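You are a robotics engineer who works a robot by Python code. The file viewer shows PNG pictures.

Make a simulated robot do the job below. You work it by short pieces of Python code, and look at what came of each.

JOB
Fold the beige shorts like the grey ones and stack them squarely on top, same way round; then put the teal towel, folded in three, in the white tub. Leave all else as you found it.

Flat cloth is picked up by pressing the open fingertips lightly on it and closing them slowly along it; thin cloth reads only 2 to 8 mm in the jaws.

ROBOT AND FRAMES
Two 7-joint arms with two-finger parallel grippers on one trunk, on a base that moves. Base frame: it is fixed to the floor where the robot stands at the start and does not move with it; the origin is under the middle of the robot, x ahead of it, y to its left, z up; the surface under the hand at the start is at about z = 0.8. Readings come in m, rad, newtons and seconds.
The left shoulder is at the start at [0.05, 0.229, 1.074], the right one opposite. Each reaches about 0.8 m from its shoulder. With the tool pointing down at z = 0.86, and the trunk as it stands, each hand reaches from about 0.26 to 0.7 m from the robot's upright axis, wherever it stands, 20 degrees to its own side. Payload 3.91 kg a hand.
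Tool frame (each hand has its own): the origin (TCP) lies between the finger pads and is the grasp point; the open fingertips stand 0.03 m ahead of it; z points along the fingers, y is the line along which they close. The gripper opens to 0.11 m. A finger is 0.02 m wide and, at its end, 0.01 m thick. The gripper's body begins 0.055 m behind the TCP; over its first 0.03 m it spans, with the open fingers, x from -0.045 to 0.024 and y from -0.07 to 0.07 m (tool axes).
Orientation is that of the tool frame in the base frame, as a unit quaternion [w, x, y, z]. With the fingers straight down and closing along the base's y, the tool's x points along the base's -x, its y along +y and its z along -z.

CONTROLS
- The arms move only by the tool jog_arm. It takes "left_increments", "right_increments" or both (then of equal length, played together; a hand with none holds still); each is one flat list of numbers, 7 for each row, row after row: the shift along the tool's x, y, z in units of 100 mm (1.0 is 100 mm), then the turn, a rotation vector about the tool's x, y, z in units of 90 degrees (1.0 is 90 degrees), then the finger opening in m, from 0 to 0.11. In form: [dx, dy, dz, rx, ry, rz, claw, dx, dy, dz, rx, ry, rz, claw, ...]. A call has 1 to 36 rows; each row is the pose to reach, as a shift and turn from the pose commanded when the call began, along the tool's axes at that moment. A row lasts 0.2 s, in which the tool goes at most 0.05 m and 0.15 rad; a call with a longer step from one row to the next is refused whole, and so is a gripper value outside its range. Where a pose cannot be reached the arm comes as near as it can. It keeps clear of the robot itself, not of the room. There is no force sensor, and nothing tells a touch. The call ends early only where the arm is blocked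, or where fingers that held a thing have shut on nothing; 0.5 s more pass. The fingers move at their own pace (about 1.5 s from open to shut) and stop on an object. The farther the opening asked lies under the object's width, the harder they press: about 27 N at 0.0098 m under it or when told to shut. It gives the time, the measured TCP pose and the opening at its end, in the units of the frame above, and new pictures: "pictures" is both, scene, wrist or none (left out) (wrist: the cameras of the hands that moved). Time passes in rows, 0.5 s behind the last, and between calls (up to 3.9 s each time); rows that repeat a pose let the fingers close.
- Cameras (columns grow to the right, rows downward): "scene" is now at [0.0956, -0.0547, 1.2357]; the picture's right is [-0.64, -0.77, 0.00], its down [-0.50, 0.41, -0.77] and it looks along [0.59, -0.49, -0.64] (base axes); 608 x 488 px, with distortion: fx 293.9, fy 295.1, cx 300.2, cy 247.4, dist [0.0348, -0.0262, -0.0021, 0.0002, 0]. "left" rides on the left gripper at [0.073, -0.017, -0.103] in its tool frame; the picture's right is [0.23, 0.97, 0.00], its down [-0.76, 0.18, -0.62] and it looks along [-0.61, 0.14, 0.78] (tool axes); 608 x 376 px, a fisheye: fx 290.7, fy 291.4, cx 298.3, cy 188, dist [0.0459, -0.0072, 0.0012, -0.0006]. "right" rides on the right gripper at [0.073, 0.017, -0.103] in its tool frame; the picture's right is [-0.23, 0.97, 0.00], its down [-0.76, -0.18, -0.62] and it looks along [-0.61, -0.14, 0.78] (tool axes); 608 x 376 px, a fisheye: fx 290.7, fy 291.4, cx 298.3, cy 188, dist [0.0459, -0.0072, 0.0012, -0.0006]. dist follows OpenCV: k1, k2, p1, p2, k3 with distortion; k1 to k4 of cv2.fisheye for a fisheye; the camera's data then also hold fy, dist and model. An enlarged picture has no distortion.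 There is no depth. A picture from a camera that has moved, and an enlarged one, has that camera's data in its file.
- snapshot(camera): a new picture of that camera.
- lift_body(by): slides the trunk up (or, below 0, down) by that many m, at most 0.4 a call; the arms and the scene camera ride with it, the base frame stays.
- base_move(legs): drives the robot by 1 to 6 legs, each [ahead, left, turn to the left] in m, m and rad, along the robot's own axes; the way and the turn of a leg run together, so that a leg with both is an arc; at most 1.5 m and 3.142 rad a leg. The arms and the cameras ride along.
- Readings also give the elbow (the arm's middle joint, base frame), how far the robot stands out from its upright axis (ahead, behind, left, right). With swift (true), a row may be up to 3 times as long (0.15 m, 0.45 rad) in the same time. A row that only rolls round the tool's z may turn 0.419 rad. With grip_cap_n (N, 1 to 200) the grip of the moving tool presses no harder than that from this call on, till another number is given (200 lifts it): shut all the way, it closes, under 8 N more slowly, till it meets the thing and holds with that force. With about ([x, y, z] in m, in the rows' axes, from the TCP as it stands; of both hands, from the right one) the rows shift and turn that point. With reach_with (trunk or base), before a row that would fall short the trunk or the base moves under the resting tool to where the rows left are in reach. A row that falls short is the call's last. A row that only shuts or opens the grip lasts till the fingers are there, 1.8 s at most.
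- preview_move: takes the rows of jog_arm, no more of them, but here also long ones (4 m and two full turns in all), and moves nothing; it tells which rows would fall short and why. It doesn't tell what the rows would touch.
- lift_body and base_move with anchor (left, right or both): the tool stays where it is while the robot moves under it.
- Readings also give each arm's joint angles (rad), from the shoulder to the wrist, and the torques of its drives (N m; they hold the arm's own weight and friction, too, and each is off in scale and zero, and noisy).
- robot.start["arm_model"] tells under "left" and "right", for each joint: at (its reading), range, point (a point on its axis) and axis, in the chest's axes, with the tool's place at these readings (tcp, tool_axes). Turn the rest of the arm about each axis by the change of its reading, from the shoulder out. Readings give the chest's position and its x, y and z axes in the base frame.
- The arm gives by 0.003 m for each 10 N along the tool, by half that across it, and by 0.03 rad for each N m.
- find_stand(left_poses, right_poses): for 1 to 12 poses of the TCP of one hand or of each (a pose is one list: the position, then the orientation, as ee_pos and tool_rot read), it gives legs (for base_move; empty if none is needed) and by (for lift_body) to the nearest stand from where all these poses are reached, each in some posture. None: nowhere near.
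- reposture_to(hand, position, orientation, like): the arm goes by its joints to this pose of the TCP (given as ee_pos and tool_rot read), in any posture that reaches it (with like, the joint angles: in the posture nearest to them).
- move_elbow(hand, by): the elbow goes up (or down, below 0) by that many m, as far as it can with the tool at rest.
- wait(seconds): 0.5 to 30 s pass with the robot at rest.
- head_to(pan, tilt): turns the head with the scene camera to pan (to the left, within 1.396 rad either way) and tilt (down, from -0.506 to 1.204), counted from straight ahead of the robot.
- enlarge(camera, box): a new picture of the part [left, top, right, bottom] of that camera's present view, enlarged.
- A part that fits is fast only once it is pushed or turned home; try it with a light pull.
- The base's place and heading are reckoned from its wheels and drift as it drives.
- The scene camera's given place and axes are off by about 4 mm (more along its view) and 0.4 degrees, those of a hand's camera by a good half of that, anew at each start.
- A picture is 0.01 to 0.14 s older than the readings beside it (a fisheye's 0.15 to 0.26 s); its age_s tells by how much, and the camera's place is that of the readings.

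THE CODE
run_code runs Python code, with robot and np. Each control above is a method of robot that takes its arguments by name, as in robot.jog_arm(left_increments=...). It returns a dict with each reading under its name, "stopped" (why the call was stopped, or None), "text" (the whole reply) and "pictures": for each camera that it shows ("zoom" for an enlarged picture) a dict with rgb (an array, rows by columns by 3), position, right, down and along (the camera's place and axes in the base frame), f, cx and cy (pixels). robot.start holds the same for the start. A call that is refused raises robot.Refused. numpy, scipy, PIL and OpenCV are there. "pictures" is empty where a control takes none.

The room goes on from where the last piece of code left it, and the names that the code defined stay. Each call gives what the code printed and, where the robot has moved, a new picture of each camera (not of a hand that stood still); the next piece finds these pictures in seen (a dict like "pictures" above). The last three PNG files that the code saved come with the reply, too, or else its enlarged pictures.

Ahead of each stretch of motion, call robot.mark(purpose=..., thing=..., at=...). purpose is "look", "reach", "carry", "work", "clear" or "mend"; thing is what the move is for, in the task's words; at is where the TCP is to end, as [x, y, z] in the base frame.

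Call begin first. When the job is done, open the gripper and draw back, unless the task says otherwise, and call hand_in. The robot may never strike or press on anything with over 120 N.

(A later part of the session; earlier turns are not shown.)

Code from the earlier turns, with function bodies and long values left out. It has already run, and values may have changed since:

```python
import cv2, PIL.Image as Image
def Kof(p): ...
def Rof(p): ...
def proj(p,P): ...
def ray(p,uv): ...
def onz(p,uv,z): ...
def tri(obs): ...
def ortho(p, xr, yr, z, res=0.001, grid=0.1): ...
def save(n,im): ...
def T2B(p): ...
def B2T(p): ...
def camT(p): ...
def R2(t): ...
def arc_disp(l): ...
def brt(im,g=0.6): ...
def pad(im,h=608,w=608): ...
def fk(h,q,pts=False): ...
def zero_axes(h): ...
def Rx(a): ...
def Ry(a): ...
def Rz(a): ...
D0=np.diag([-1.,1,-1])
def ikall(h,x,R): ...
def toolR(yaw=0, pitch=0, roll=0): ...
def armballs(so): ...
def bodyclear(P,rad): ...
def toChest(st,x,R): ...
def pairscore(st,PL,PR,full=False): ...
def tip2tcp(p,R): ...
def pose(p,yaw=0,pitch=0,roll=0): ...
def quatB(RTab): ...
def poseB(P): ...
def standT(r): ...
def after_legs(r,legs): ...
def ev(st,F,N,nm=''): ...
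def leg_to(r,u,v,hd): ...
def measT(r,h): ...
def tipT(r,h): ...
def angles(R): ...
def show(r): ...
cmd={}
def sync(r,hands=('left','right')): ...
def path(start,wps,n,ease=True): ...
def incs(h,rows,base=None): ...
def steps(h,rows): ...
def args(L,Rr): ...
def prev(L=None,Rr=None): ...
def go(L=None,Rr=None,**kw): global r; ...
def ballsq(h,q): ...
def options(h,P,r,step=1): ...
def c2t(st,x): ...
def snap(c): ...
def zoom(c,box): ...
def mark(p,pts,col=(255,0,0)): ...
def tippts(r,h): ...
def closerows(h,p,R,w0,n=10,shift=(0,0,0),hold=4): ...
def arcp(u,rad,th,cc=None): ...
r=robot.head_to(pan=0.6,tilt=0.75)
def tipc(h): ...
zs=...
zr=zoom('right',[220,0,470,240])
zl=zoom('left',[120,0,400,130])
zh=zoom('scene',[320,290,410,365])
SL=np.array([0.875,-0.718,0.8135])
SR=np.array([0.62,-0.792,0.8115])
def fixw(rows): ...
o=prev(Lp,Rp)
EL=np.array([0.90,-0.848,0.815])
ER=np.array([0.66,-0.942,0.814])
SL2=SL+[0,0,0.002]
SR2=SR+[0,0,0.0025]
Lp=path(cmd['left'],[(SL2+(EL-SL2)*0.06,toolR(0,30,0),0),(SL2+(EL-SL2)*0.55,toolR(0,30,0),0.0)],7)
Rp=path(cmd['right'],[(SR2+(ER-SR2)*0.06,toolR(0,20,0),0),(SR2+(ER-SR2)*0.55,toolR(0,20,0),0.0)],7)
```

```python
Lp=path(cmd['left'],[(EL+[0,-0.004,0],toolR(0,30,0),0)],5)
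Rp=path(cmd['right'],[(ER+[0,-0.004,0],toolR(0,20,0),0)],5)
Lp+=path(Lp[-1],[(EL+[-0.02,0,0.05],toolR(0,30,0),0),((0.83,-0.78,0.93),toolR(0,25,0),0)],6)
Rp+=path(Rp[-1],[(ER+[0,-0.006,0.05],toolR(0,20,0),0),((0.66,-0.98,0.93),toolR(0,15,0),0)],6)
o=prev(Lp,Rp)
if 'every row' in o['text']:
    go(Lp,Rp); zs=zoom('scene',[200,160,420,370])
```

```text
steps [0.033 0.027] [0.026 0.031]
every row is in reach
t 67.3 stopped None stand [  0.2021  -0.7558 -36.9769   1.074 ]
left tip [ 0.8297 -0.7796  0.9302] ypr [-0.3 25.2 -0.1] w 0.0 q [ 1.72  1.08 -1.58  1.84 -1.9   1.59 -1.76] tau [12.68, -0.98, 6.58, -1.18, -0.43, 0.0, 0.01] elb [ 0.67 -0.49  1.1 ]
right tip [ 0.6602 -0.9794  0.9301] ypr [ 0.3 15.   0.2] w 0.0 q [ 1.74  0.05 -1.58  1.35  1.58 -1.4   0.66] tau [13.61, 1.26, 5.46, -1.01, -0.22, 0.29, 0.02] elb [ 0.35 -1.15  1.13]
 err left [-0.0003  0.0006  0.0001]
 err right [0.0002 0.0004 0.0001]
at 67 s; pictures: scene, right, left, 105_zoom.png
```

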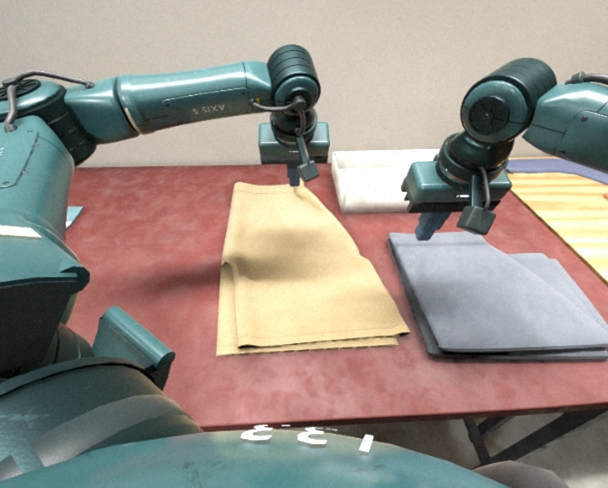

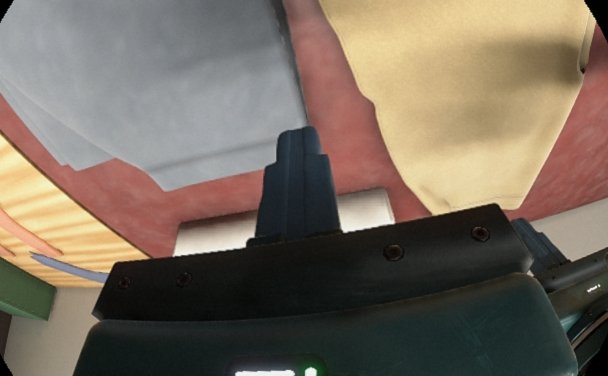

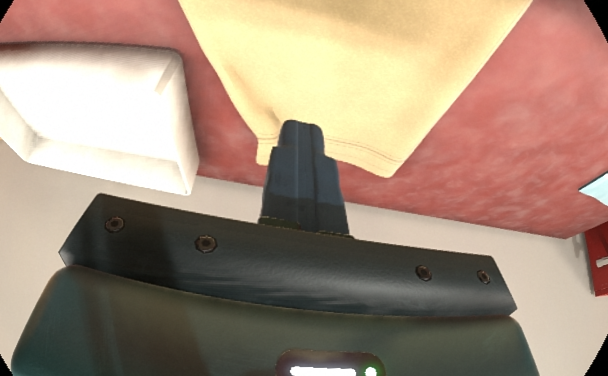

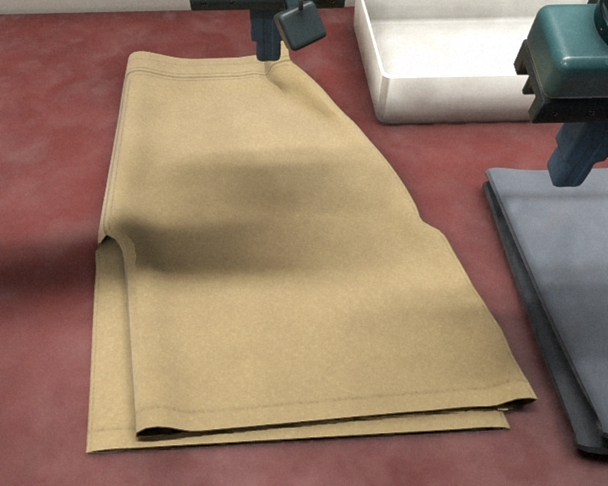

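```python
zl=zoom('left',[220,60,420,200]); zw=zoom('scene',[270,165,340,235]); cl=snap('left'); cr=snap('right')
save('o1.png',np.hstack([ortho(zs,(0.48,1.06),(-1.0,-0.55),0.813,0.001,0.05),ortho(zoom('left',[100,0,560,220]),(0.48,1.06),(-1.0,-0.55),0.813,0.001,0.05),ortho(zoom('right',[300,0,608,230]),(0.48,1.06),(-1.0,-0.55),0.813,0.001,0.05)]))
save('o2.png',np.hstack([pad(zl['rgb']),pad(zw['rgb'])]))
```

```text
at 67 s; pictures: o1.png, o2.png
```

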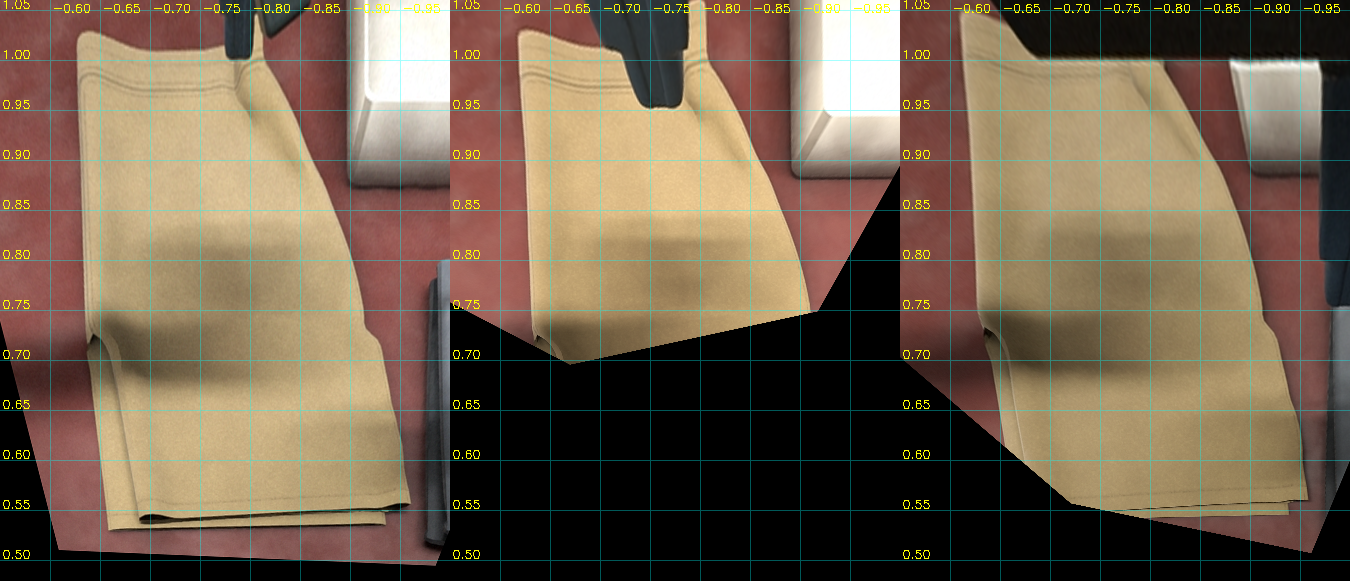

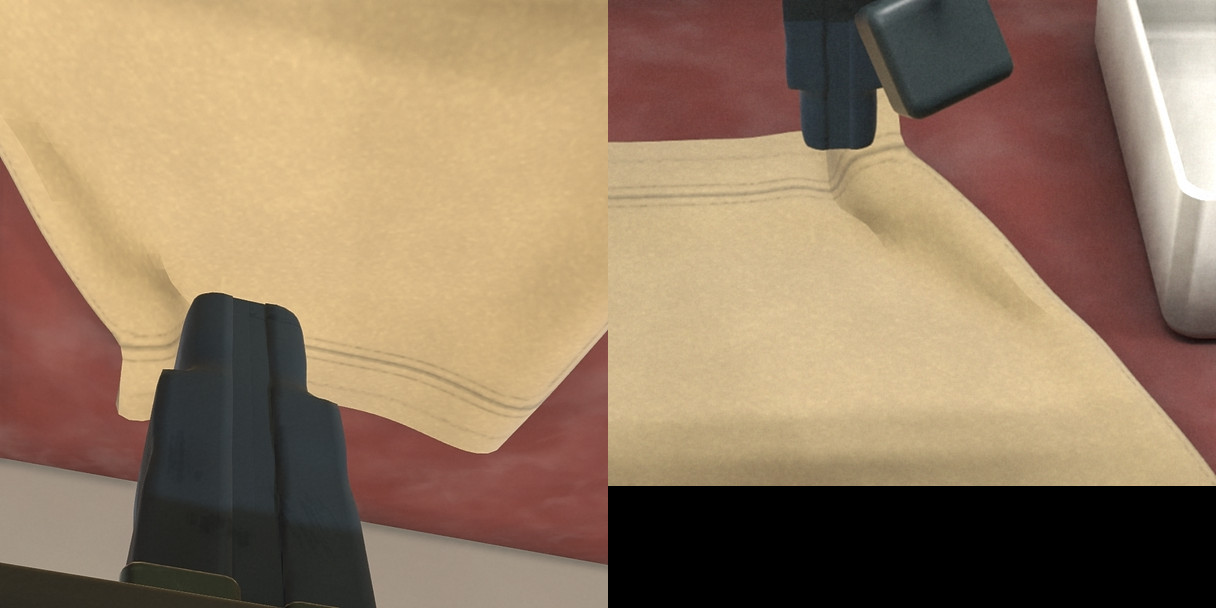

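```python
def toolT(yaw,tilt=0,lean=0): return Ry(-np.radians(tilt))@Rx(np.radians(lean))@Rz(np.radians(yaw))@D0
def poseT(p,yaw,tilt=0,lean=0): R=toolT(yaw,tilt,lean); return tip2tcp(p,R),R
def track(h,q,seq,verbose=True):
    q=np.array(q); out=[]
    for nm,st,P in seq:
        so=ikall(h,*toChest(st,*P))
        if so is None: out.append((nm,None)); print(h,nm,'NONE'); continue
        B,rad=armballs(so); bc=bodyclear(B,rad); tz=(B[:,:12,2]-rad[:12]).min(1)+st[3]
        cost=np.linalg.norm(so['q']-q,axis=1)+3*np.maximum(0.3-so['mg'],0)+30*np.maximum(0.02-bc,0)
        i=cost.argmin(); dq=np.abs(so['q'][i]-q).max(); q=so['q'][i]
        if verbose: print(h,nm,np.round(q,2),'dq %.2f mg %.2f body %.3f low %.2f L %.3f'%(dq,so['mg'][i],bc[i],tz[i],so['L']))
    return q
s1=(0.20,-0.78,0,1.074); s2=(0.09,-1.12,0,1.074)
for h,vg,ve in(('left',-0.685,-1.03),('right',-0.865,-1.21)):
    for yaw in(90,-90):
        print('yaw',yaw)
        x0,R0=toChest(standT(r),*measT(r,h)); 
        seq=[('half',s1,poseT((0.74,vg,0.88),yaw/2)),('grip',s1,poseT((0.74,vg,0.81),yaw)),('lift',s1,poseT((0.76,vg,1.09),yaw,20)),
             ('over',s2,poseT((0.81,ve,1.09),yaw,35)),('mid',s2,poseT((0.68,ve,0.97),yaw,45)),('end',s2,poseT((0.54,ve,0.85),yaw,55))]
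        track(h,r[h+'_joint angles'],seq)
```

```text
yaw 90
left half [ 1.59  0.37 -1.51  1.31 -1.57  1.64 -1.42] dq 0.70 mg 0.37 body 0.083 low 1.01 L 0.509
left grip [ 1.46  0.37 -1.54  1.3  -1.67  1.54 -0.64] dq 0.78 mg 0.47 body 0.082 low 0.99 L 0.510
left lift [ 2.01  0.38 -1.52  1.32 -1.51  1.68 -0.62] dq 0.55 mg 0.33 body 0.079 low 1.01 L 0.507
left over [ 1.92  0.06 -1.58  0.6  -1.7   1.34 -1.01] dq 0.72 mg 0.46 body 0.049 low 1.01 L 0.595
left mid [ 1.72  0.53 -1.6   1.79 -2.19  1.37 -0.24] dq 1.19 mg 0.64 body 0.096 low 1.01 L 0.412
left end [ 1.76  0.45 -2.15  2.33 -2.69  1.54  0.56] dq 0.80 mg 0.17 body 0.090 low 0.93 L 0.278
yaw -90
left half [ 1.59  0.37 -1.51  1.31 -1.57  1.64 -2.99] dq 1.24 mg 0.01 body 0.083 low 1.01 L 0.509
left grip [ 1.3   0.35 -1.27  1.3   1.27 -1.69 -0.68] dq 3.33 mg 0.31 body 0.079 low 0.94 L 0.510
left lift [ 1.96  0.37 -1.43  1.32  1.56 -1.73 -0.62] dq 0.66 mg 0.28 body 0.079 low 1.01 L 0.507
left over [ 1.9   0.06 -1.5   0.6   1.36 -1.37 -1.02] dq 0.72 mg 0.46 body 0.049 low 1.01 L 0.595
left mid [ 1.72  0.53 -1.6   1.79  0.95 -1.37 -0.24] dq 1.19 mg 0.64 body 0.096 low 1.01 L 0.412
left end [ 1.43  0.58 -1.84  2.33  0.32 -1.66  0.26] dq 0.64 mg 0.18 body 0.100 low 0.93 L 0.278
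yaw 90
right half [ 1.69  0.34 -1.68  1.29  1.7  -1.54  0.15] dq 0.51 mg 0.47 body 0.080 low 1.01 L 0.511
right grip [ 1.56  0.34 -1.71  1.28  1.6  -1.44 -0.63] dq 0.78 mg 0.57 body 0.080 low 0.99 L 0.513
right lift [ 2.    0.35 -1.5   1.3   1.62 -1.69 -0.61] dq 0.44 mg 0.32 body 0.076 low 1.01 L 0.509
right over [ 1.92  0.06 -1.58  0.6   1.44 -1.34 -1.01] dq 0.70 mg 0.46 body 0.049 low 1.01 L 0.595
right mid [ 1.72  0.53 -1.6   1.79  0.95 -1.37 -0.24] dq 1.19 mg 0.64 body 0.096 low 1.01 L 0.412
right end [ 1.43  0.58 -1.84  2.33  0.32 -1.66  0.26] dq 0.64 mg 0.18 body 0.100 low 0.93 L 0.278
yaw -90
right half [ 1.69  0.34 -1.68  1.29  1.7  -1.54  1.72] dq 1.06 mg 0.47 body 0.080 low 1.01 L 0.511
right grip [ 1.56  0.34 -1.71  1.28  1.6  -1.44  2.51] dq 0.79 mg 0.49 body 0.080 low 0.99 L 0.513
right lift [ 2.    0.35 -1.5   1.3   1.62 -1.69  2.53] dq 0.44 mg 0.32 body 0.076 low 1.01 L 0.509
right over [ 1.92  0.06 -1.58  0.6   1.44 -1.34  2.13] dq 0.70 mg 0.46 body 0.049 low 1.01 L 0.595
right mid [ 1.35  0.46 -1.13  1.79  0.7  -1.62  2.67] dq 1.19 mg 0.33 body 0.091 low 0.97 L 0.412
right end [ 0.77  0.55 -1.21  2.33  0.01 -1.75  2.84] dq 0.69 mg 0.16 body 0.090 low 0.83 L 0.278
at 67 s; pictures: none, as the robot has not moved
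```

```python
l=leg_to(r,0.212,-0.91,0); print(l)
robot.mark(purpose="reach",thing="beige shorts, cross-fold line",at=list(T2B([0.74,-0.685,0.84])))
r=robot.base_move(legs=[l]); show(r); sync(r)
r=robot.head_to(pan=0.1,tilt=0.8)
```

```text
[0.05928207084082828, -0.14561933908526392, 0.6453687591290547]
t 69.3 stopped None stand [ 0.2176 -0.9099 -0.5941  1.0739]
left tip [ 0.7364 -0.56    0.9294] ypr [35.9 25.1 -0.2] w 0.0 q [ 1.72  1.08 -1.58  1.84 -1.9   1.59 -1.76] tau [12.76, -1.11, 6.43, -1.12, -0.36, -0.09, -0.01] elb [ 0.43 -0.42  1.1 ]
right tip [ 0.7172 -0.821   0.9296] ypr [36.4 15.   0.1] w 0.0 q [ 1.74  0.05 -1.58  1.35  1.58 -1.4   0.66] tau [14.29, 1.29, 6.0, -0.94, -0.21, 0.21, 0.0] elb [ 0.57 -1.14  1.13]
at 71 s; pictures: scene, right, left
```

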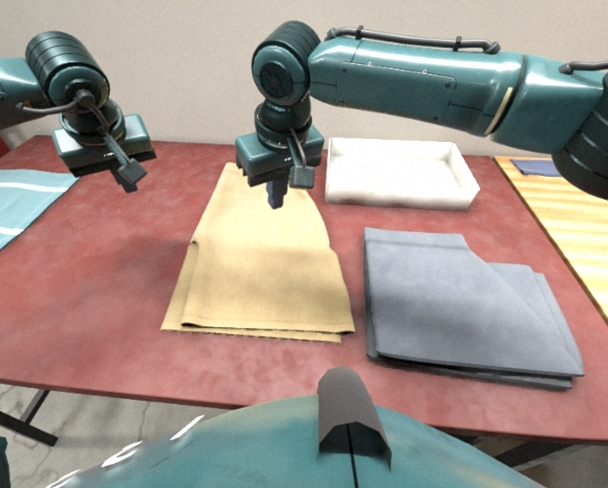

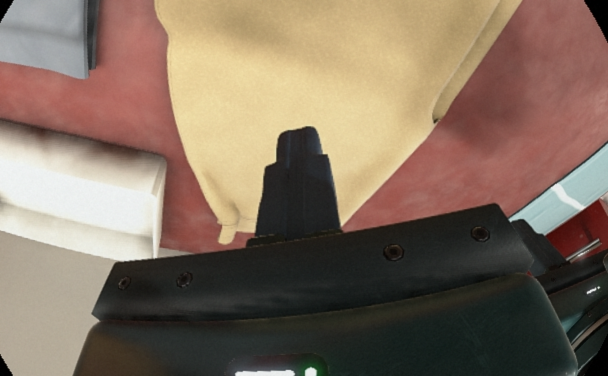

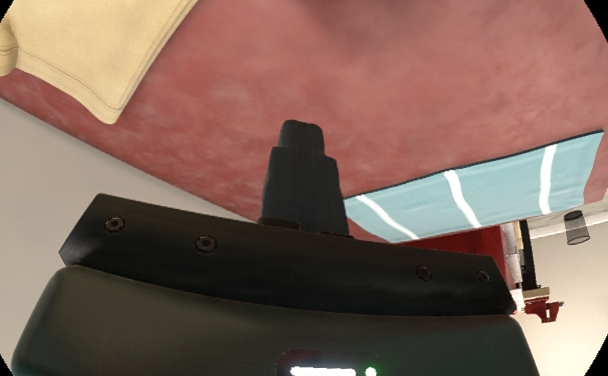

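```python
S3={k:camT(v) for k,v in seen.items()}
zs=zoom('scene',[150,140,390,360]); zg=zoom('scene',[350,200,600,400]); zr=zoom('right',[140,0,530,260])
save('o1.png',np.hstack([ortho(zs,(0.48,1.06),(-1.0,-0.55),0.813,0.001,0.05),ortho(zr,(0.48,1.06),(-1.0,-0.55),0.813,0.001,0.05),ortho(zg,(0.48,1.06),(-1.35,-0.92),0.828,0.001,0.05)]))
zw=zoom('right',[195,180,275,260])
save('o2.png',zw['rgb'])
```

```text
at 71 s; pictures: o1.png, o2.png
```

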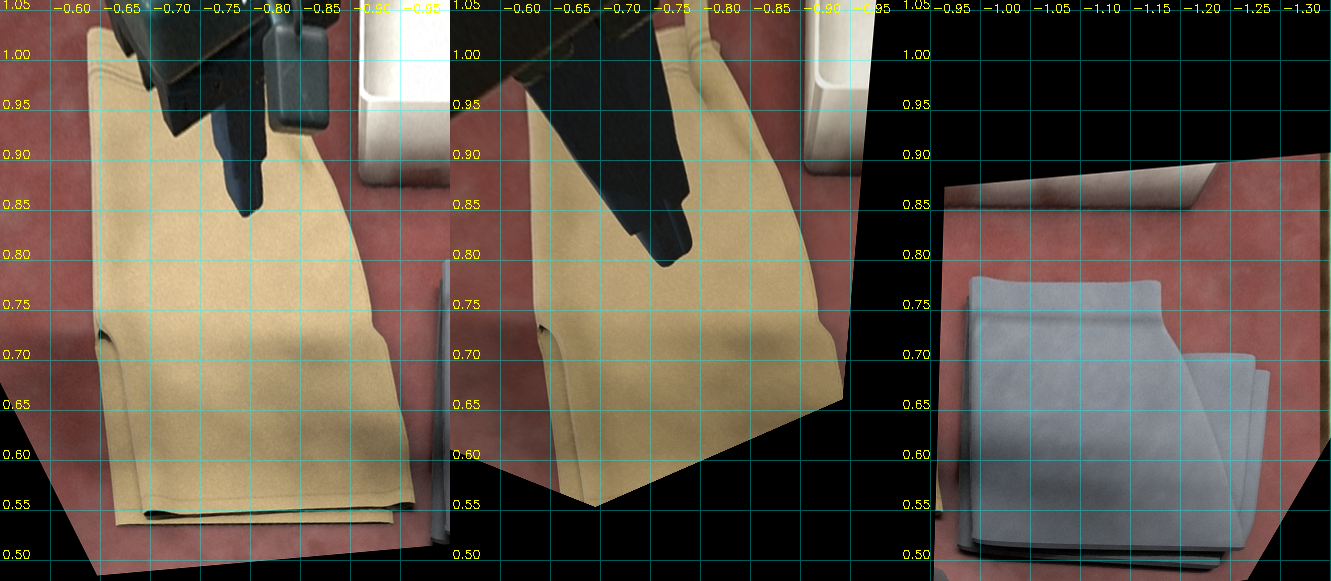

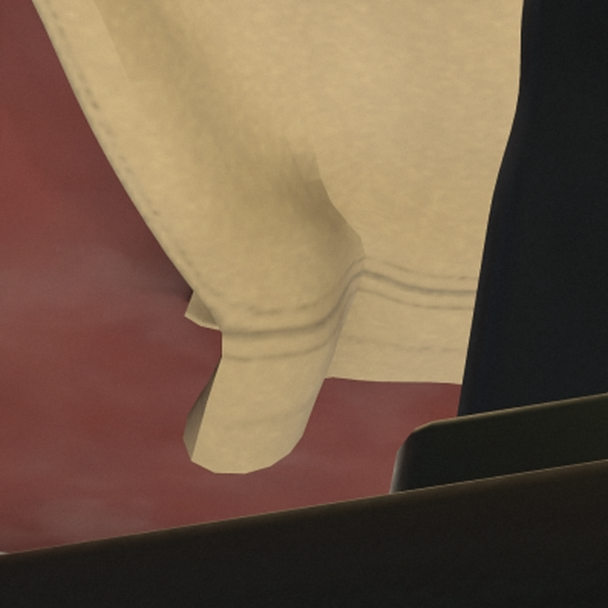

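```python
PL=np.array([0.745,-0.692,0.805]); PR=np.array([0.750,-0.872,0.805])
Lp=path(cmd['left'],[(PL+[0,0.005,0.04],toolT(91.5),0.075),(PL,toolT(91.5),0.075)],12)
Rp=path(cmd['right'],[(PR+[0,0,0.04],toolT(91.5),0.075),(PR,toolT(91.5),0.075)],12)
Lp=fixw(Lp);Rp=fixw(Rp)
o=prev(Lp,Rp)
if 'every row' in o['text']:
    go(Lp,Rp)
```

```text
steps [0.021 0.127] [0.02 0.12]
every row is in reach
t 73.5 stopped None stand [ 0.2176 -0.9099 -0.5941  1.0742]
left tip [ 0.7448 -0.6915  0.8066] ypr [91.6  0.1 -0.1] w 0.0744 q [ 1.43  0.71 -1.51  1.47 -1.67  1.53 -0.77] tau [14.36, 0.73, 5.26, 0.54, 0.01, -0.12, -0.07] elb [ 0.52 -0.5   1.04]
right tip [ 0.75   -0.8721  0.8081] ypr [91.6  0.3 -0. ] w 0.0746 q [ 1.52 -0.03 -1.66  0.98  1.58 -1.47 -0.6 ] tau [13.11, -0.17, 3.46, -0.12, -0.06, 0.14, -0.03] elb [ 0.57 -1.11  1.06]
 err left [-0.0002  0.0004  0.0016]
 err right [-0.     -0.0002  0.0031]
at 73 s; pictures: scene, right, left
```

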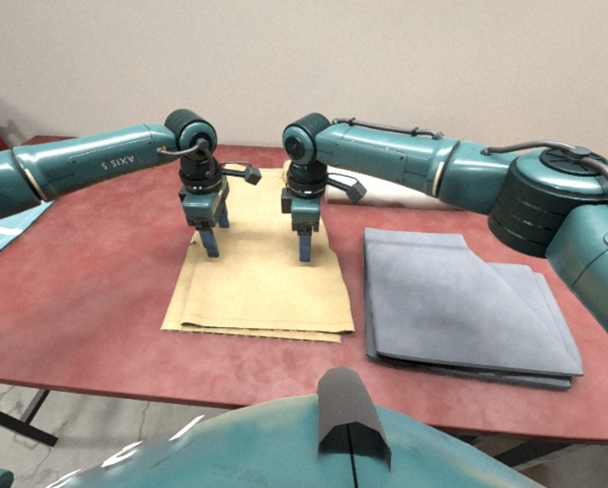

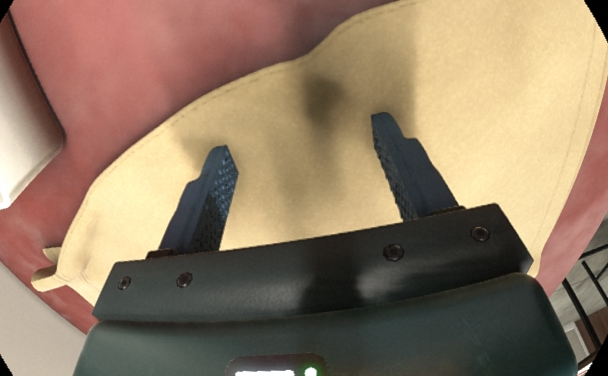

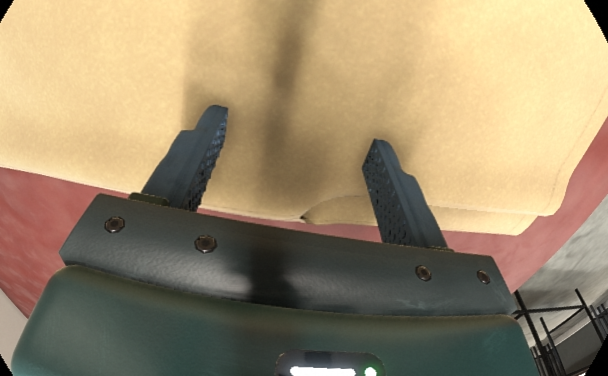

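```python
def closerows(p,R,w0,w1=0.016,n=12,hold=2):
    x=tip2tcp(p,R); return [(x,R,float(w)) for w in np.linspace(w0,w1,n+1)[1:]]+[(x,R,0.0)]*hold
PL[2]=0.8025;PR[2]=0.804
robot.mark(purpose="work",thing="beige shorts, pinch the cross-fold line",at=list(T2B(cmd['left'][0])))
Lp=[(tip2tcp(PL,toolT(91.5)),toolT(91.5),0.075)]+closerows(PL,toolT(91.5),0.075,0.02)
Rp=[(tip2tcp(PR,toolT(91.5)),toolT(91.5),0.075)]+closerows(PR,toolT(91.5),0.075,0.02)
go(Lp,Rp)
a=zoom('left',[180,40,430,240]); b=zoom('right',[180,10,430,210])
save('o1.png',np.hstack([pad(a['rgb']),pad(b['rgb'])]))
```

```text
t 79.7 stopped None stand [ 0.2176 -0.9099 -0.5941  1.074 ]
left tip [ 0.7443 -0.6928  0.806 ] ypr [91.4 -0.4 -0.3] w 0.0115 q [ 1.43  0.71 -1.51  1.48 -1.67  1.52 -0.77] tau [12.48, 1.8, 4.23, -0.4, -0.14, -0.08, 0.0] elb [ 0.52 -0.5   1.04]
right tip [ 0.7499 -0.8718  0.8084] ypr [91.4  0.2 -0.1] w 0.01 q [ 1.52 -0.03 -1.65  0.98  1.57 -1.47 -0.6 ] tau [11.96, 0.5, 2.84, -0.46, -0.16, -0.16, -0.01] elb [ 0.57 -1.11  1.06]
 err left [-0.0008 -0.0006  0.0035]
 err right [-0.0001  0.0001  0.0044]
at 80 s; pictures: scene, right, left, o1.png
```

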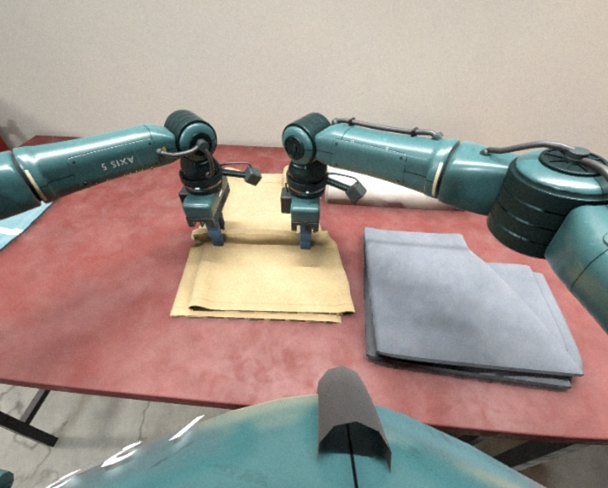

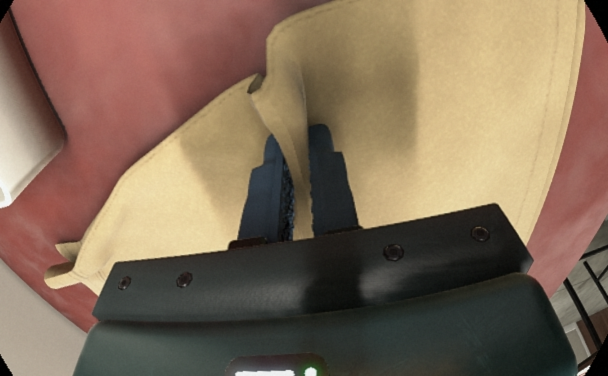

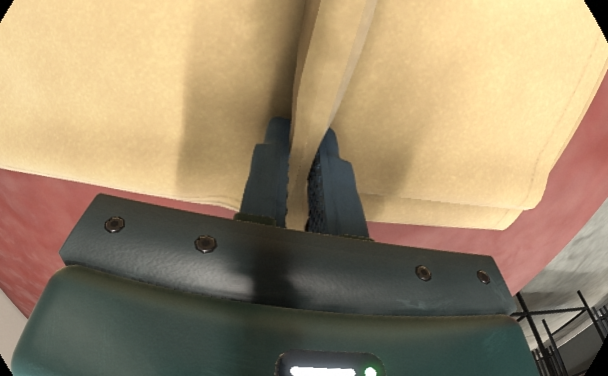

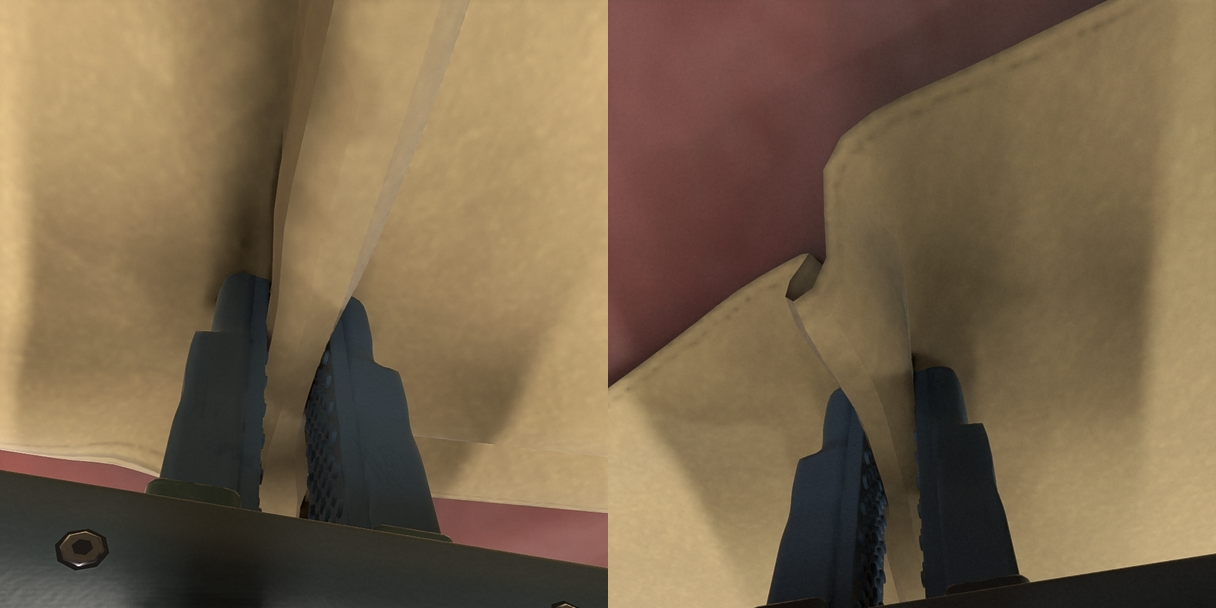

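```python
Lp=path(cmd['left'],[((0.747,-0.692,0.90),toolT(91.5,3),0),((0.77,-0.70,1.095),toolT(90.5,28),0)],14)
Rp=path(cmd['right'],[((0.752,-0.872,0.90),toolT(91.5,3),0),((0.772,-0.88,1.095),toolT(90.5,28),0)],14)
o=prev(Lp,Rp)
if 'every row' in o['text']:
    robot.mark(purpose="carry",thing="beige shorts, onto the grey pile",at=list(T2B(Lp[-1][0])))
    go(Lp,Rp)
```

```text
steps [0.026 0.06 ] [0.026 0.059]
every row is in reach
t 83.0 stopped None stand [ 0.2176 -0.91   -0.5941  1.0741]
left tip [ 0.7704 -0.7004  1.0955] ypr [ 90.5  -0.  -27.8] w 0.0089 q [ 1.89  0.73 -1.32  1.6  -1.7   1.72 -0.71] tau [14.86, 0.44, 6.52, -1.7, -0.63, -0.23, -0.03] elb [ 0.5  -0.49  1.16]
right tip [ 0.7714 -0.8802  1.0951] ypr [ 90.6  -0.3 -27.8] w 0.0094 q [ 2.02  0.06 -1.51  1.2   1.52 -1.61 -0.46] tau [14.53, 2.98, 4.79, -2.51, -0.71, 0.01, -0.08] elb [ 0.54 -1.14  1.21]
 err left [ 0.0004 -0.0005  0.0005]
 err right [-0.0005 -0.0002  0.0001]
at 83 s; pictures: scene, right, left
```

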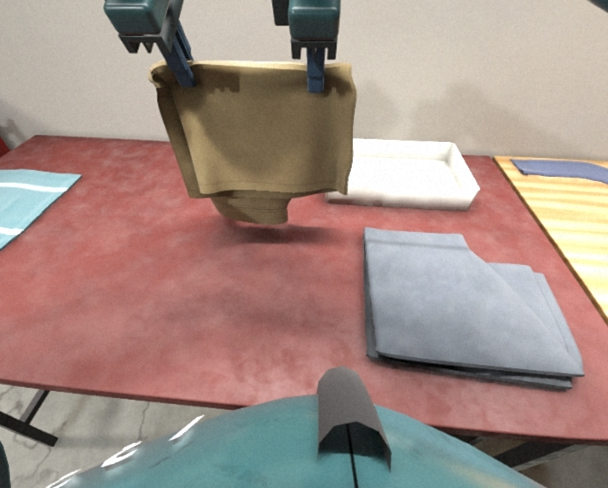

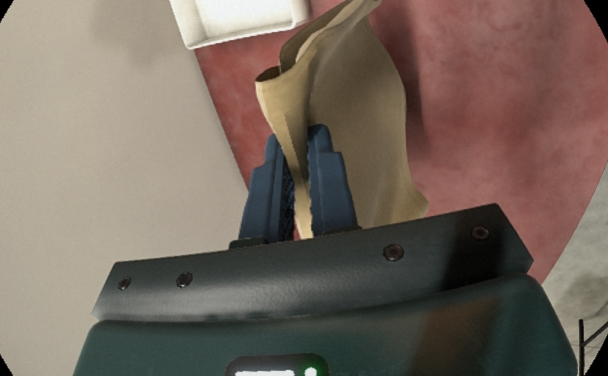

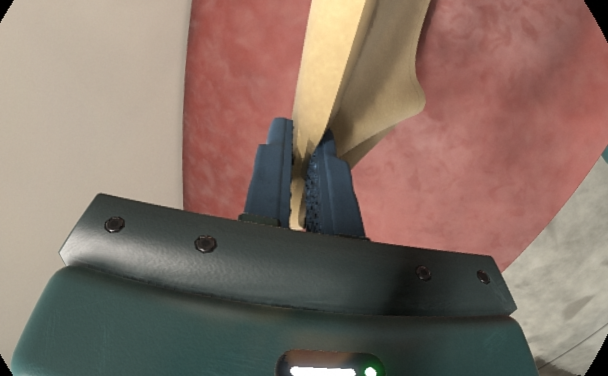

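```python
zs=zoom('scene',[130,40,380,250])
Lp=path(cmd['left'],[((0.785,-1.035,1.095),toolT(90,36),0)],12)
Rp=path(cmd['right'],[((0.785,-1.215,1.095),toolT(90,36),0)],12)
o=prev(Lp,Rp)
if 'every row' in o['text']:
    robot.mark(purpose="carry",thing="beige shorts, onto the grey pile",at=list(T2B(Lp[-1][0])))
    go(Lp,Rp)
    l=leg_to(r,0.085,-1.11,0); print(l)
    for h in('left','right'): track(h,r[h+'_joint angles'],[('over',(0.085,-1.11,0,1.074),(cmd[h][0],cmd[h][1]))])
```

```text
steps [0.036 0.015] [0.036 0.015]
every row is in reach
t 89.5 stopped None stand [ 0.2176 -0.9099 -0.5941  1.0744]
left tip [ 0.7852 -1.0344  1.095 ] ypr [ 90.4  -0.3 -35.9] w 0.0083 q [ 1.96 -0.22 -1.43  0.94 -1.88  1.6  -0.42] tau [16.43, 4.38, 4.19, -2.68, -0.72, -0.1, -0.06] elb [ 0.54 -0.77  1.19]
right tip [ 0.7851 -1.2145  1.0948] ypr [ 90.1   0.1 -35.9] w 0.0092 q [ 1.99  0.96 -1.5   1.63  1.45 -1.47 -0.91] tau [12.23, -2.48, 6.07, -2.16, -0.79, 0.31, 0.03] elb [ 0.44 -1.38  1.15]
 err left [0.0003 0.0006 0.    ]
 err right [ 0.0001  0.0005 -0.0002]
[-0.13155527587510954, -0.20076243729334106, 0.010368759129054717]
left over [ 1.87  0.11 -1.4   0.79 -1.9   1.43 -0.9 ] dq 0.48 mg 0.52 body 0.055 low 1.01 L 0.578
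right over [ 1.92  0.2  -1.54  0.86  1.38 -1.38 -0.9 ] dq 0.77 mg 0.61 body 0.063 low 1.01 L 0.571
at 90 s; pictures: scene, right, left, 130_zoom.png
```

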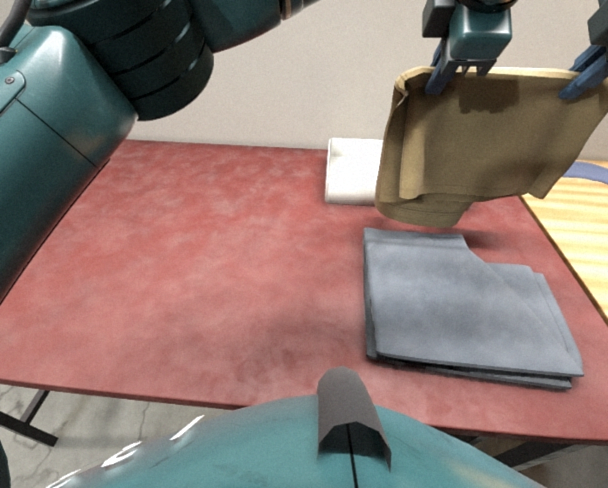

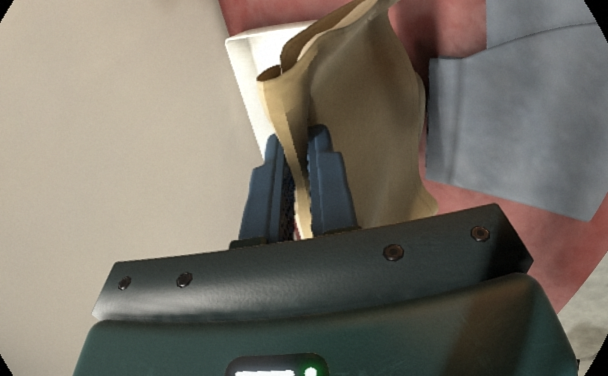

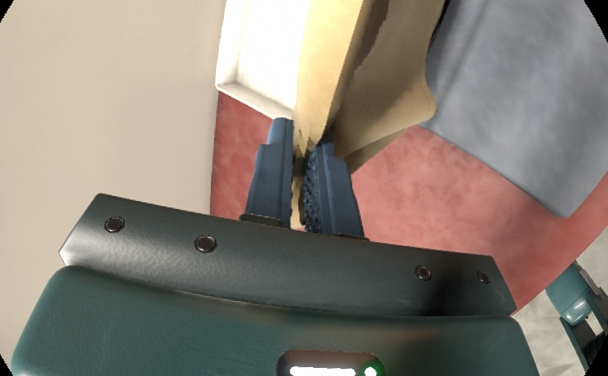

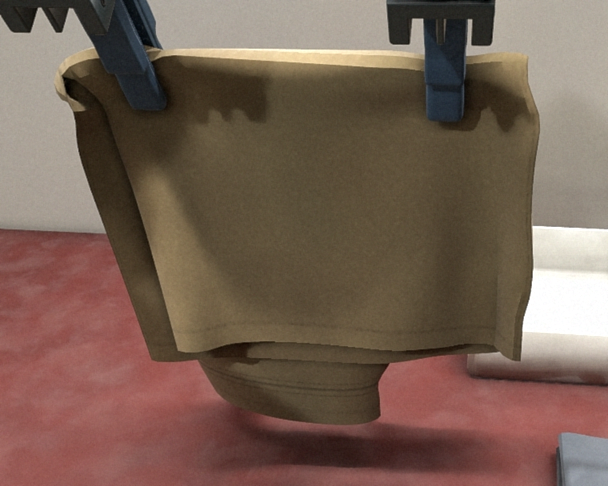

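```python
l=leg_to(r,0.09,-1.11,0)
r=robot.base_move(legs=[l],anchor='both'); show(r)
for h in('left','right'): print(measT(r,h)[0]-cmd[h][0])
sync(r)
```

```text
t 96.0 stopped None stand [ 0.0897 -1.1068 -0.1357  1.0742]
left tip [ 0.7853 -1.0334  1.0947] ypr [ 90.5  -0.2 -36.1] w 0.0082 q [ 1.88  0.13 -1.44  0.82 -1.87  1.42 -0.87] tau [20.73, 1.9, 4.68, -1.62, -0.62, -0.32, -0.07] elb [ 0.43 -0.86  1.17]
right tip [ 0.7854 -1.2137  1.095 ] ypr [ 90.2  -0.2 -35.8] w 0.0092 q [ 1.93  0.22 -1.56  0.88  1.4  -1.38 -0.89] tau [17.11, 1.39, 4.48, -1.44, -0.64, 0.44, 0.03] elb [ 0.43 -1.38  1.18]
[ 0.0003  0.0016 -0.0004]
[0.0005 0.0013 0.    ]
at 96 s; pictures: scene
```

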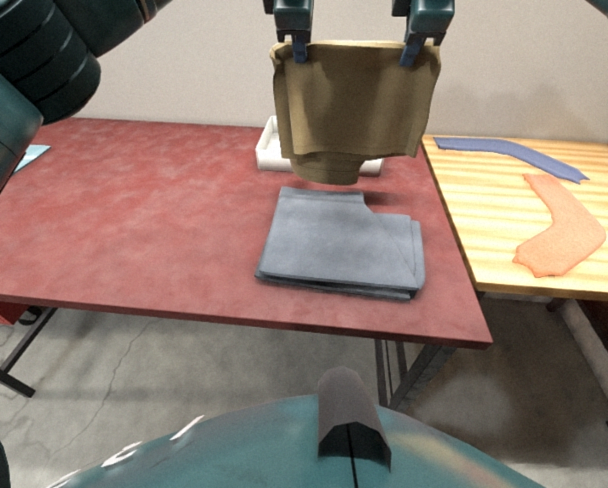

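```python
zs=zoom('scene',[230,20,470,320]); cl=snap('left'); cr=snap('right'); sc=snap('scene')
def onu(p,uv,u):
    d=ray(p,uv); t=(u-p['position'][0])/d[:,0]; return p['position']+d*t[:,None]
print('fingers',proj(sc,[tipT(r,'left'),tipT(r,'right')]))
print('grey scene',onz(sc,[(281,186),(363,193),(259,270),(417,288)],0.828))
print('hang',onu(sc,[(270,50),(441,52)],0.775),onu(sc,[(281,157),(416,157),(300,178),(357,184)],0.79))
print('grey left cam',onz(cl,[(569,217)],0.828),' right cam',onz(cr,[(438,58),(590,221)],0.828))
save('o1.png',zs['rgb'])
save('o2.png',np.hstack([ortho(zs,(0.45,0.9),(-1.35,-0.92),0.828,0.001,0.05),ortho(zoom('left',[400,0,608,260]),(0.45,0.9),(-1.35,-0.92),0.828,0.001,0.05),ortho(zoom('right',[400,0,608,260]),(0.45,0.9),(-1.35,-0.92),0.828,0.001,0.05)]))
```

```text
fingers [[296.6963  52.8609]
 [404.8129  55.2713]]
grey scene [[ 0.7837 -0.9937  0.828 ]
 [ 0.7748 -1.186   0.828 ]
 [ 0.5239 -0.993   0.828 ]
 [ 0.5125 -1.263   0.828 ]]
hang [[ 0.775  -0.9895  1.1   ]
 [ 0.775  -1.267   1.1029]] [[ 0.79   -0.9962  0.899 ]
 [ 0.79   -1.2832  0.914 ]
 [ 0.79   -1.0384  0.8487]
 [ 0.79   -1.1709  0.8411]]
grey left cam [[ 0.5214 -0.9925  0.828 ]]  right cam [[ 0.7714 -1.1809  0.828 ]
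 [ 0.5185 -0.9855  0.828 ]]
at 97 s; pictures: o1.png, o2.png
```

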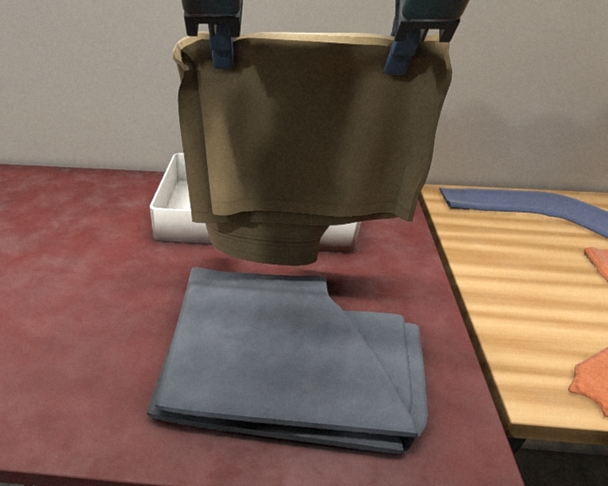

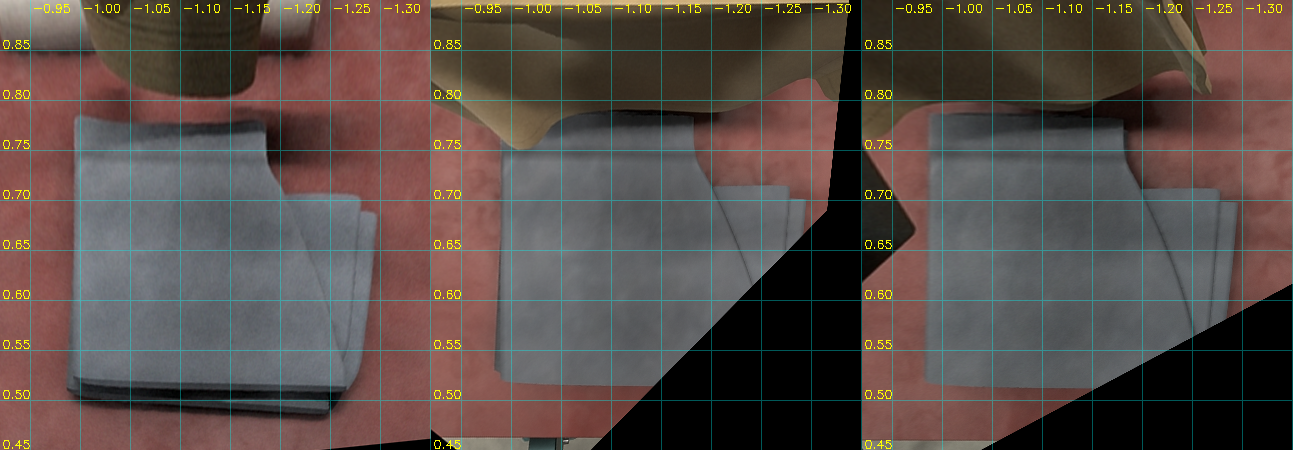

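```python
def both(wps,n,vl=-1.034,vr=-1.214,skew=0.0):
    L=path(cmd['left'],[((u+skew*k,vl,z),toolT(90-1*k,t),0) for u,z,t,k in wps],n)
    Rr=path(cmd['right'],[((u-skew*k,vr,z),toolT(90-1*k,t),0) for u,z,t,k in wps],n)
    return L,Rr
W1=[(0.786,1.07,37,0),(0.776,1.043,38,0),(0.756,1.013,40,0),(0.72,0.972,42,0.3)]
W2=[(0.63,0.893,47,0.7),(0.543,0.848,50,1)]
Lp,Rp=both(W1+W2,24,skew=0.002); o=prev(Lp,Rp)
Lp,Rp=both(W1,10,skew=0.002)
if 'every row' in o['text']:
    robot.mark(purpose="carry",thing="beige shorts, lay on the grey pile",at=list(T2B([0.52,-1.034,0.867])))
    go(Lp,Rp); zs=zoom('scene',[230,100,470,320])
```

```text
steps [0.02  0.016] [0.02  0.016]
every row is in reach
t 99.3 stopped None stand [ 0.0897 -1.1068 -0.1357  1.074 ]
left tip [ 0.7203 -1.0335  0.972 ] ypr [ 89.7   0.2 -42.1] w 0.0082 q [ 1.7   0.42 -1.56  1.54 -2.12  1.33 -0.38] tau [17.4, 1.72, 6.95, -1.32, -0.66, 0.02, -0.05] elb [ 0.43 -0.77  1.11]
right tip [ 0.7193 -1.2136  0.9715] ypr [ 89.7   0.3 -41.9] w 0.0091 q [ 1.79  0.51 -1.68  1.59  1.09 -1.24 -0.37] tau [14.27, 0.85, 6.37, -1.6, -0.68, 0.05, -0.09] elb [ 0.41 -1.47  1.13]
 err left [-0.0003  0.0005  0.    ]
 err right [-0.0001  0.0003 -0.0005]
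at 100 s; pictures: scene, right, left, 144_zoom.png
```

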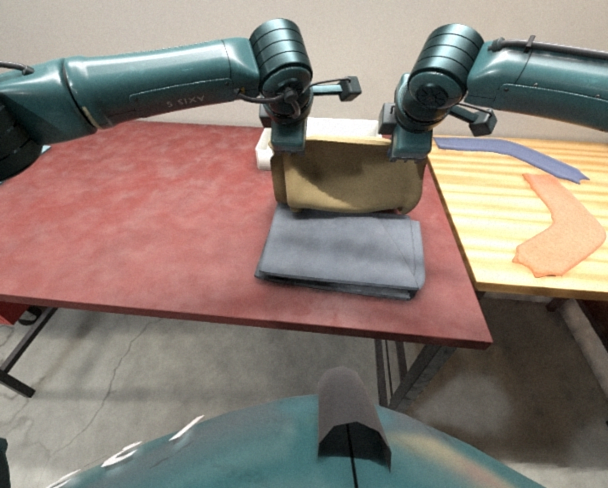

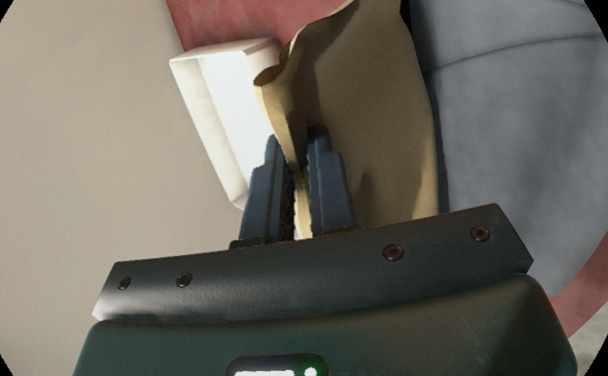

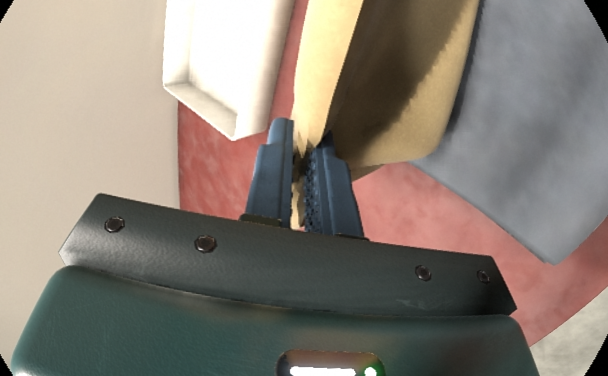

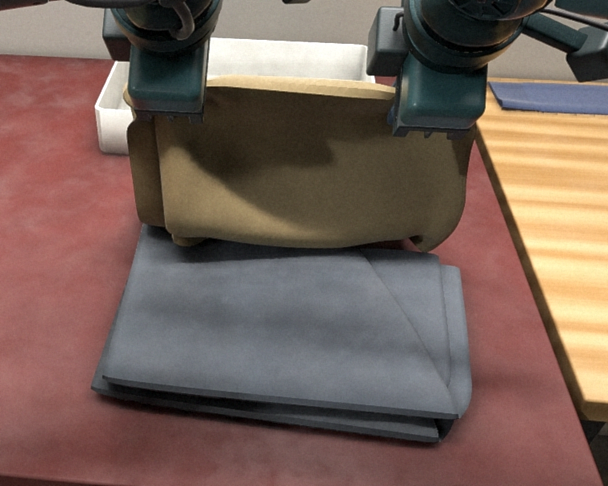

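```python
Lp,Rp=both(W2,14,skew=0.002); o=prev(Lp,Rp)
if 'every row' in o['text']:
    go(Lp,Rp); zs=zoom('scene',[230,140,470,330])
```

```text
steps [0.02  0.015] [0.02  0.015]
every row is in reach
t 102.9 stopped None stand [ 0.0897 -1.1068 -0.1357  1.0743]
left tip [ 0.5451 -1.0338  0.8477] ypr [ 88.5   1.1 -50.2] w 0.0082 q [ 1.48  0.52 -1.81  2.26 -2.67  1.61  0.24] tau [12.97, 1.58, 5.59, 1.57, -0.36, 0.41, -0.1] elb [ 0.41 -0.74  1.04]
right tip [ 0.5413 -1.2139  0.8481] ypr [ 88.6   1.3 -49.8] w 0.009 q [ 1.56  0.63 -1.9   2.33  0.47 -1.53  0.3 ] tau [10.18, 0.62, 4.4, 0.71, -0.35, -0.58, -0.06] elb [ 0.4  -1.51  1.06]
 err left [-0.      0.0002 -0.0004]
 err right [ 0.0004 -0.0001  0.0002]
at 103 s; pictures: scene, right, left, 148_zoom.png
```

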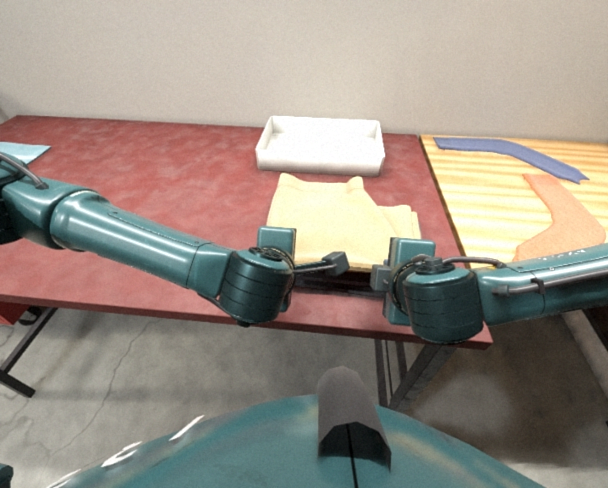

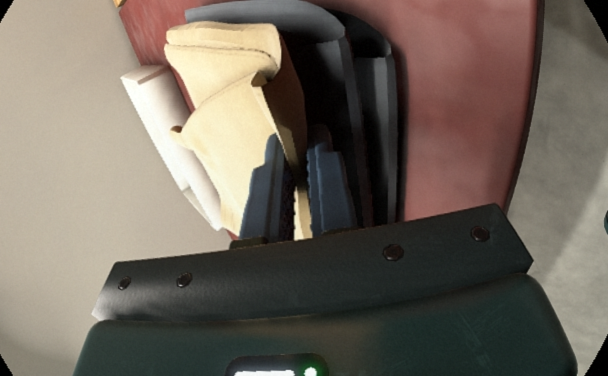

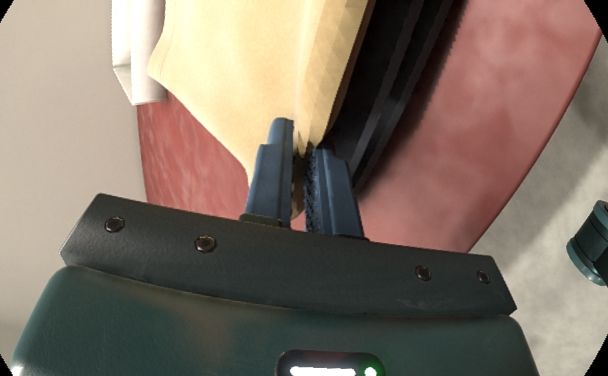

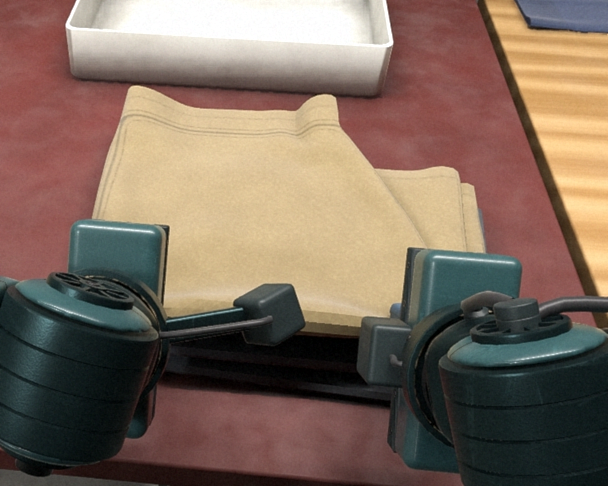

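```python
GREY=np.array([(0.520,-0.991),(0.783,-0.992),(0.777,-1.185),(0.738,-1.186),(0.705,-1.205),(0.706,-1.28),(0.511,-1.263)])
def orthoG(p,z,xr=(0.45,0.9),yr=(-1.35,-0.92)):
    im=ortho(p,xr,yr,z,0.001,0.05)
    pts=np.c_[(yr[1]-GREY[:,1])/0.001,(xr[1]-GREY[:,0])/0.001].astype(np.int32)
    cv2.polylines(im,[pts],True,(255,0,0),1); return im
zr=zoom('right',[140,0,420,240]); zl=zoom('left',[100,0,460,230])
save('o1.png',np.hstack([orthoG(zs,0.845),pad(brt(zr['rgb']))[:450]]) if orthoG(zs,0.845).shape[0]==450 else orthoG(zs,0.845))
save('o2.png',np.hstack([pad(brt(zr['rgb'])),pad(brt(zl['rgb']))]))
cl=snap('left');cr=snap('right');sc=snap('scene')
print('waist crease corner',tri([(sc,(283,174)),(cl,(149,73))]))
print('waist outer corner',tri([(sc,(358,177)),(cr,(172,129))]))
print('hem outer',tri([(sc,(409,206)),(cr,(167,42))]))
```

```text
waist crease corner (array([ 0.7736, -1.0006,  0.8664]), [0.0011375652410320824, 0.00113756524103219])
waist outer corner (array([ 0.7896, -1.1725,  0.8625]), [0.002980552604578162, 0.0029805526045785314])
hem outer (array([ 0.7144, -1.2767,  0.8445]), [0.000730047019719762, 0.0007300470197200306])
at 103 s; pictures: o1.png, o2.png
```

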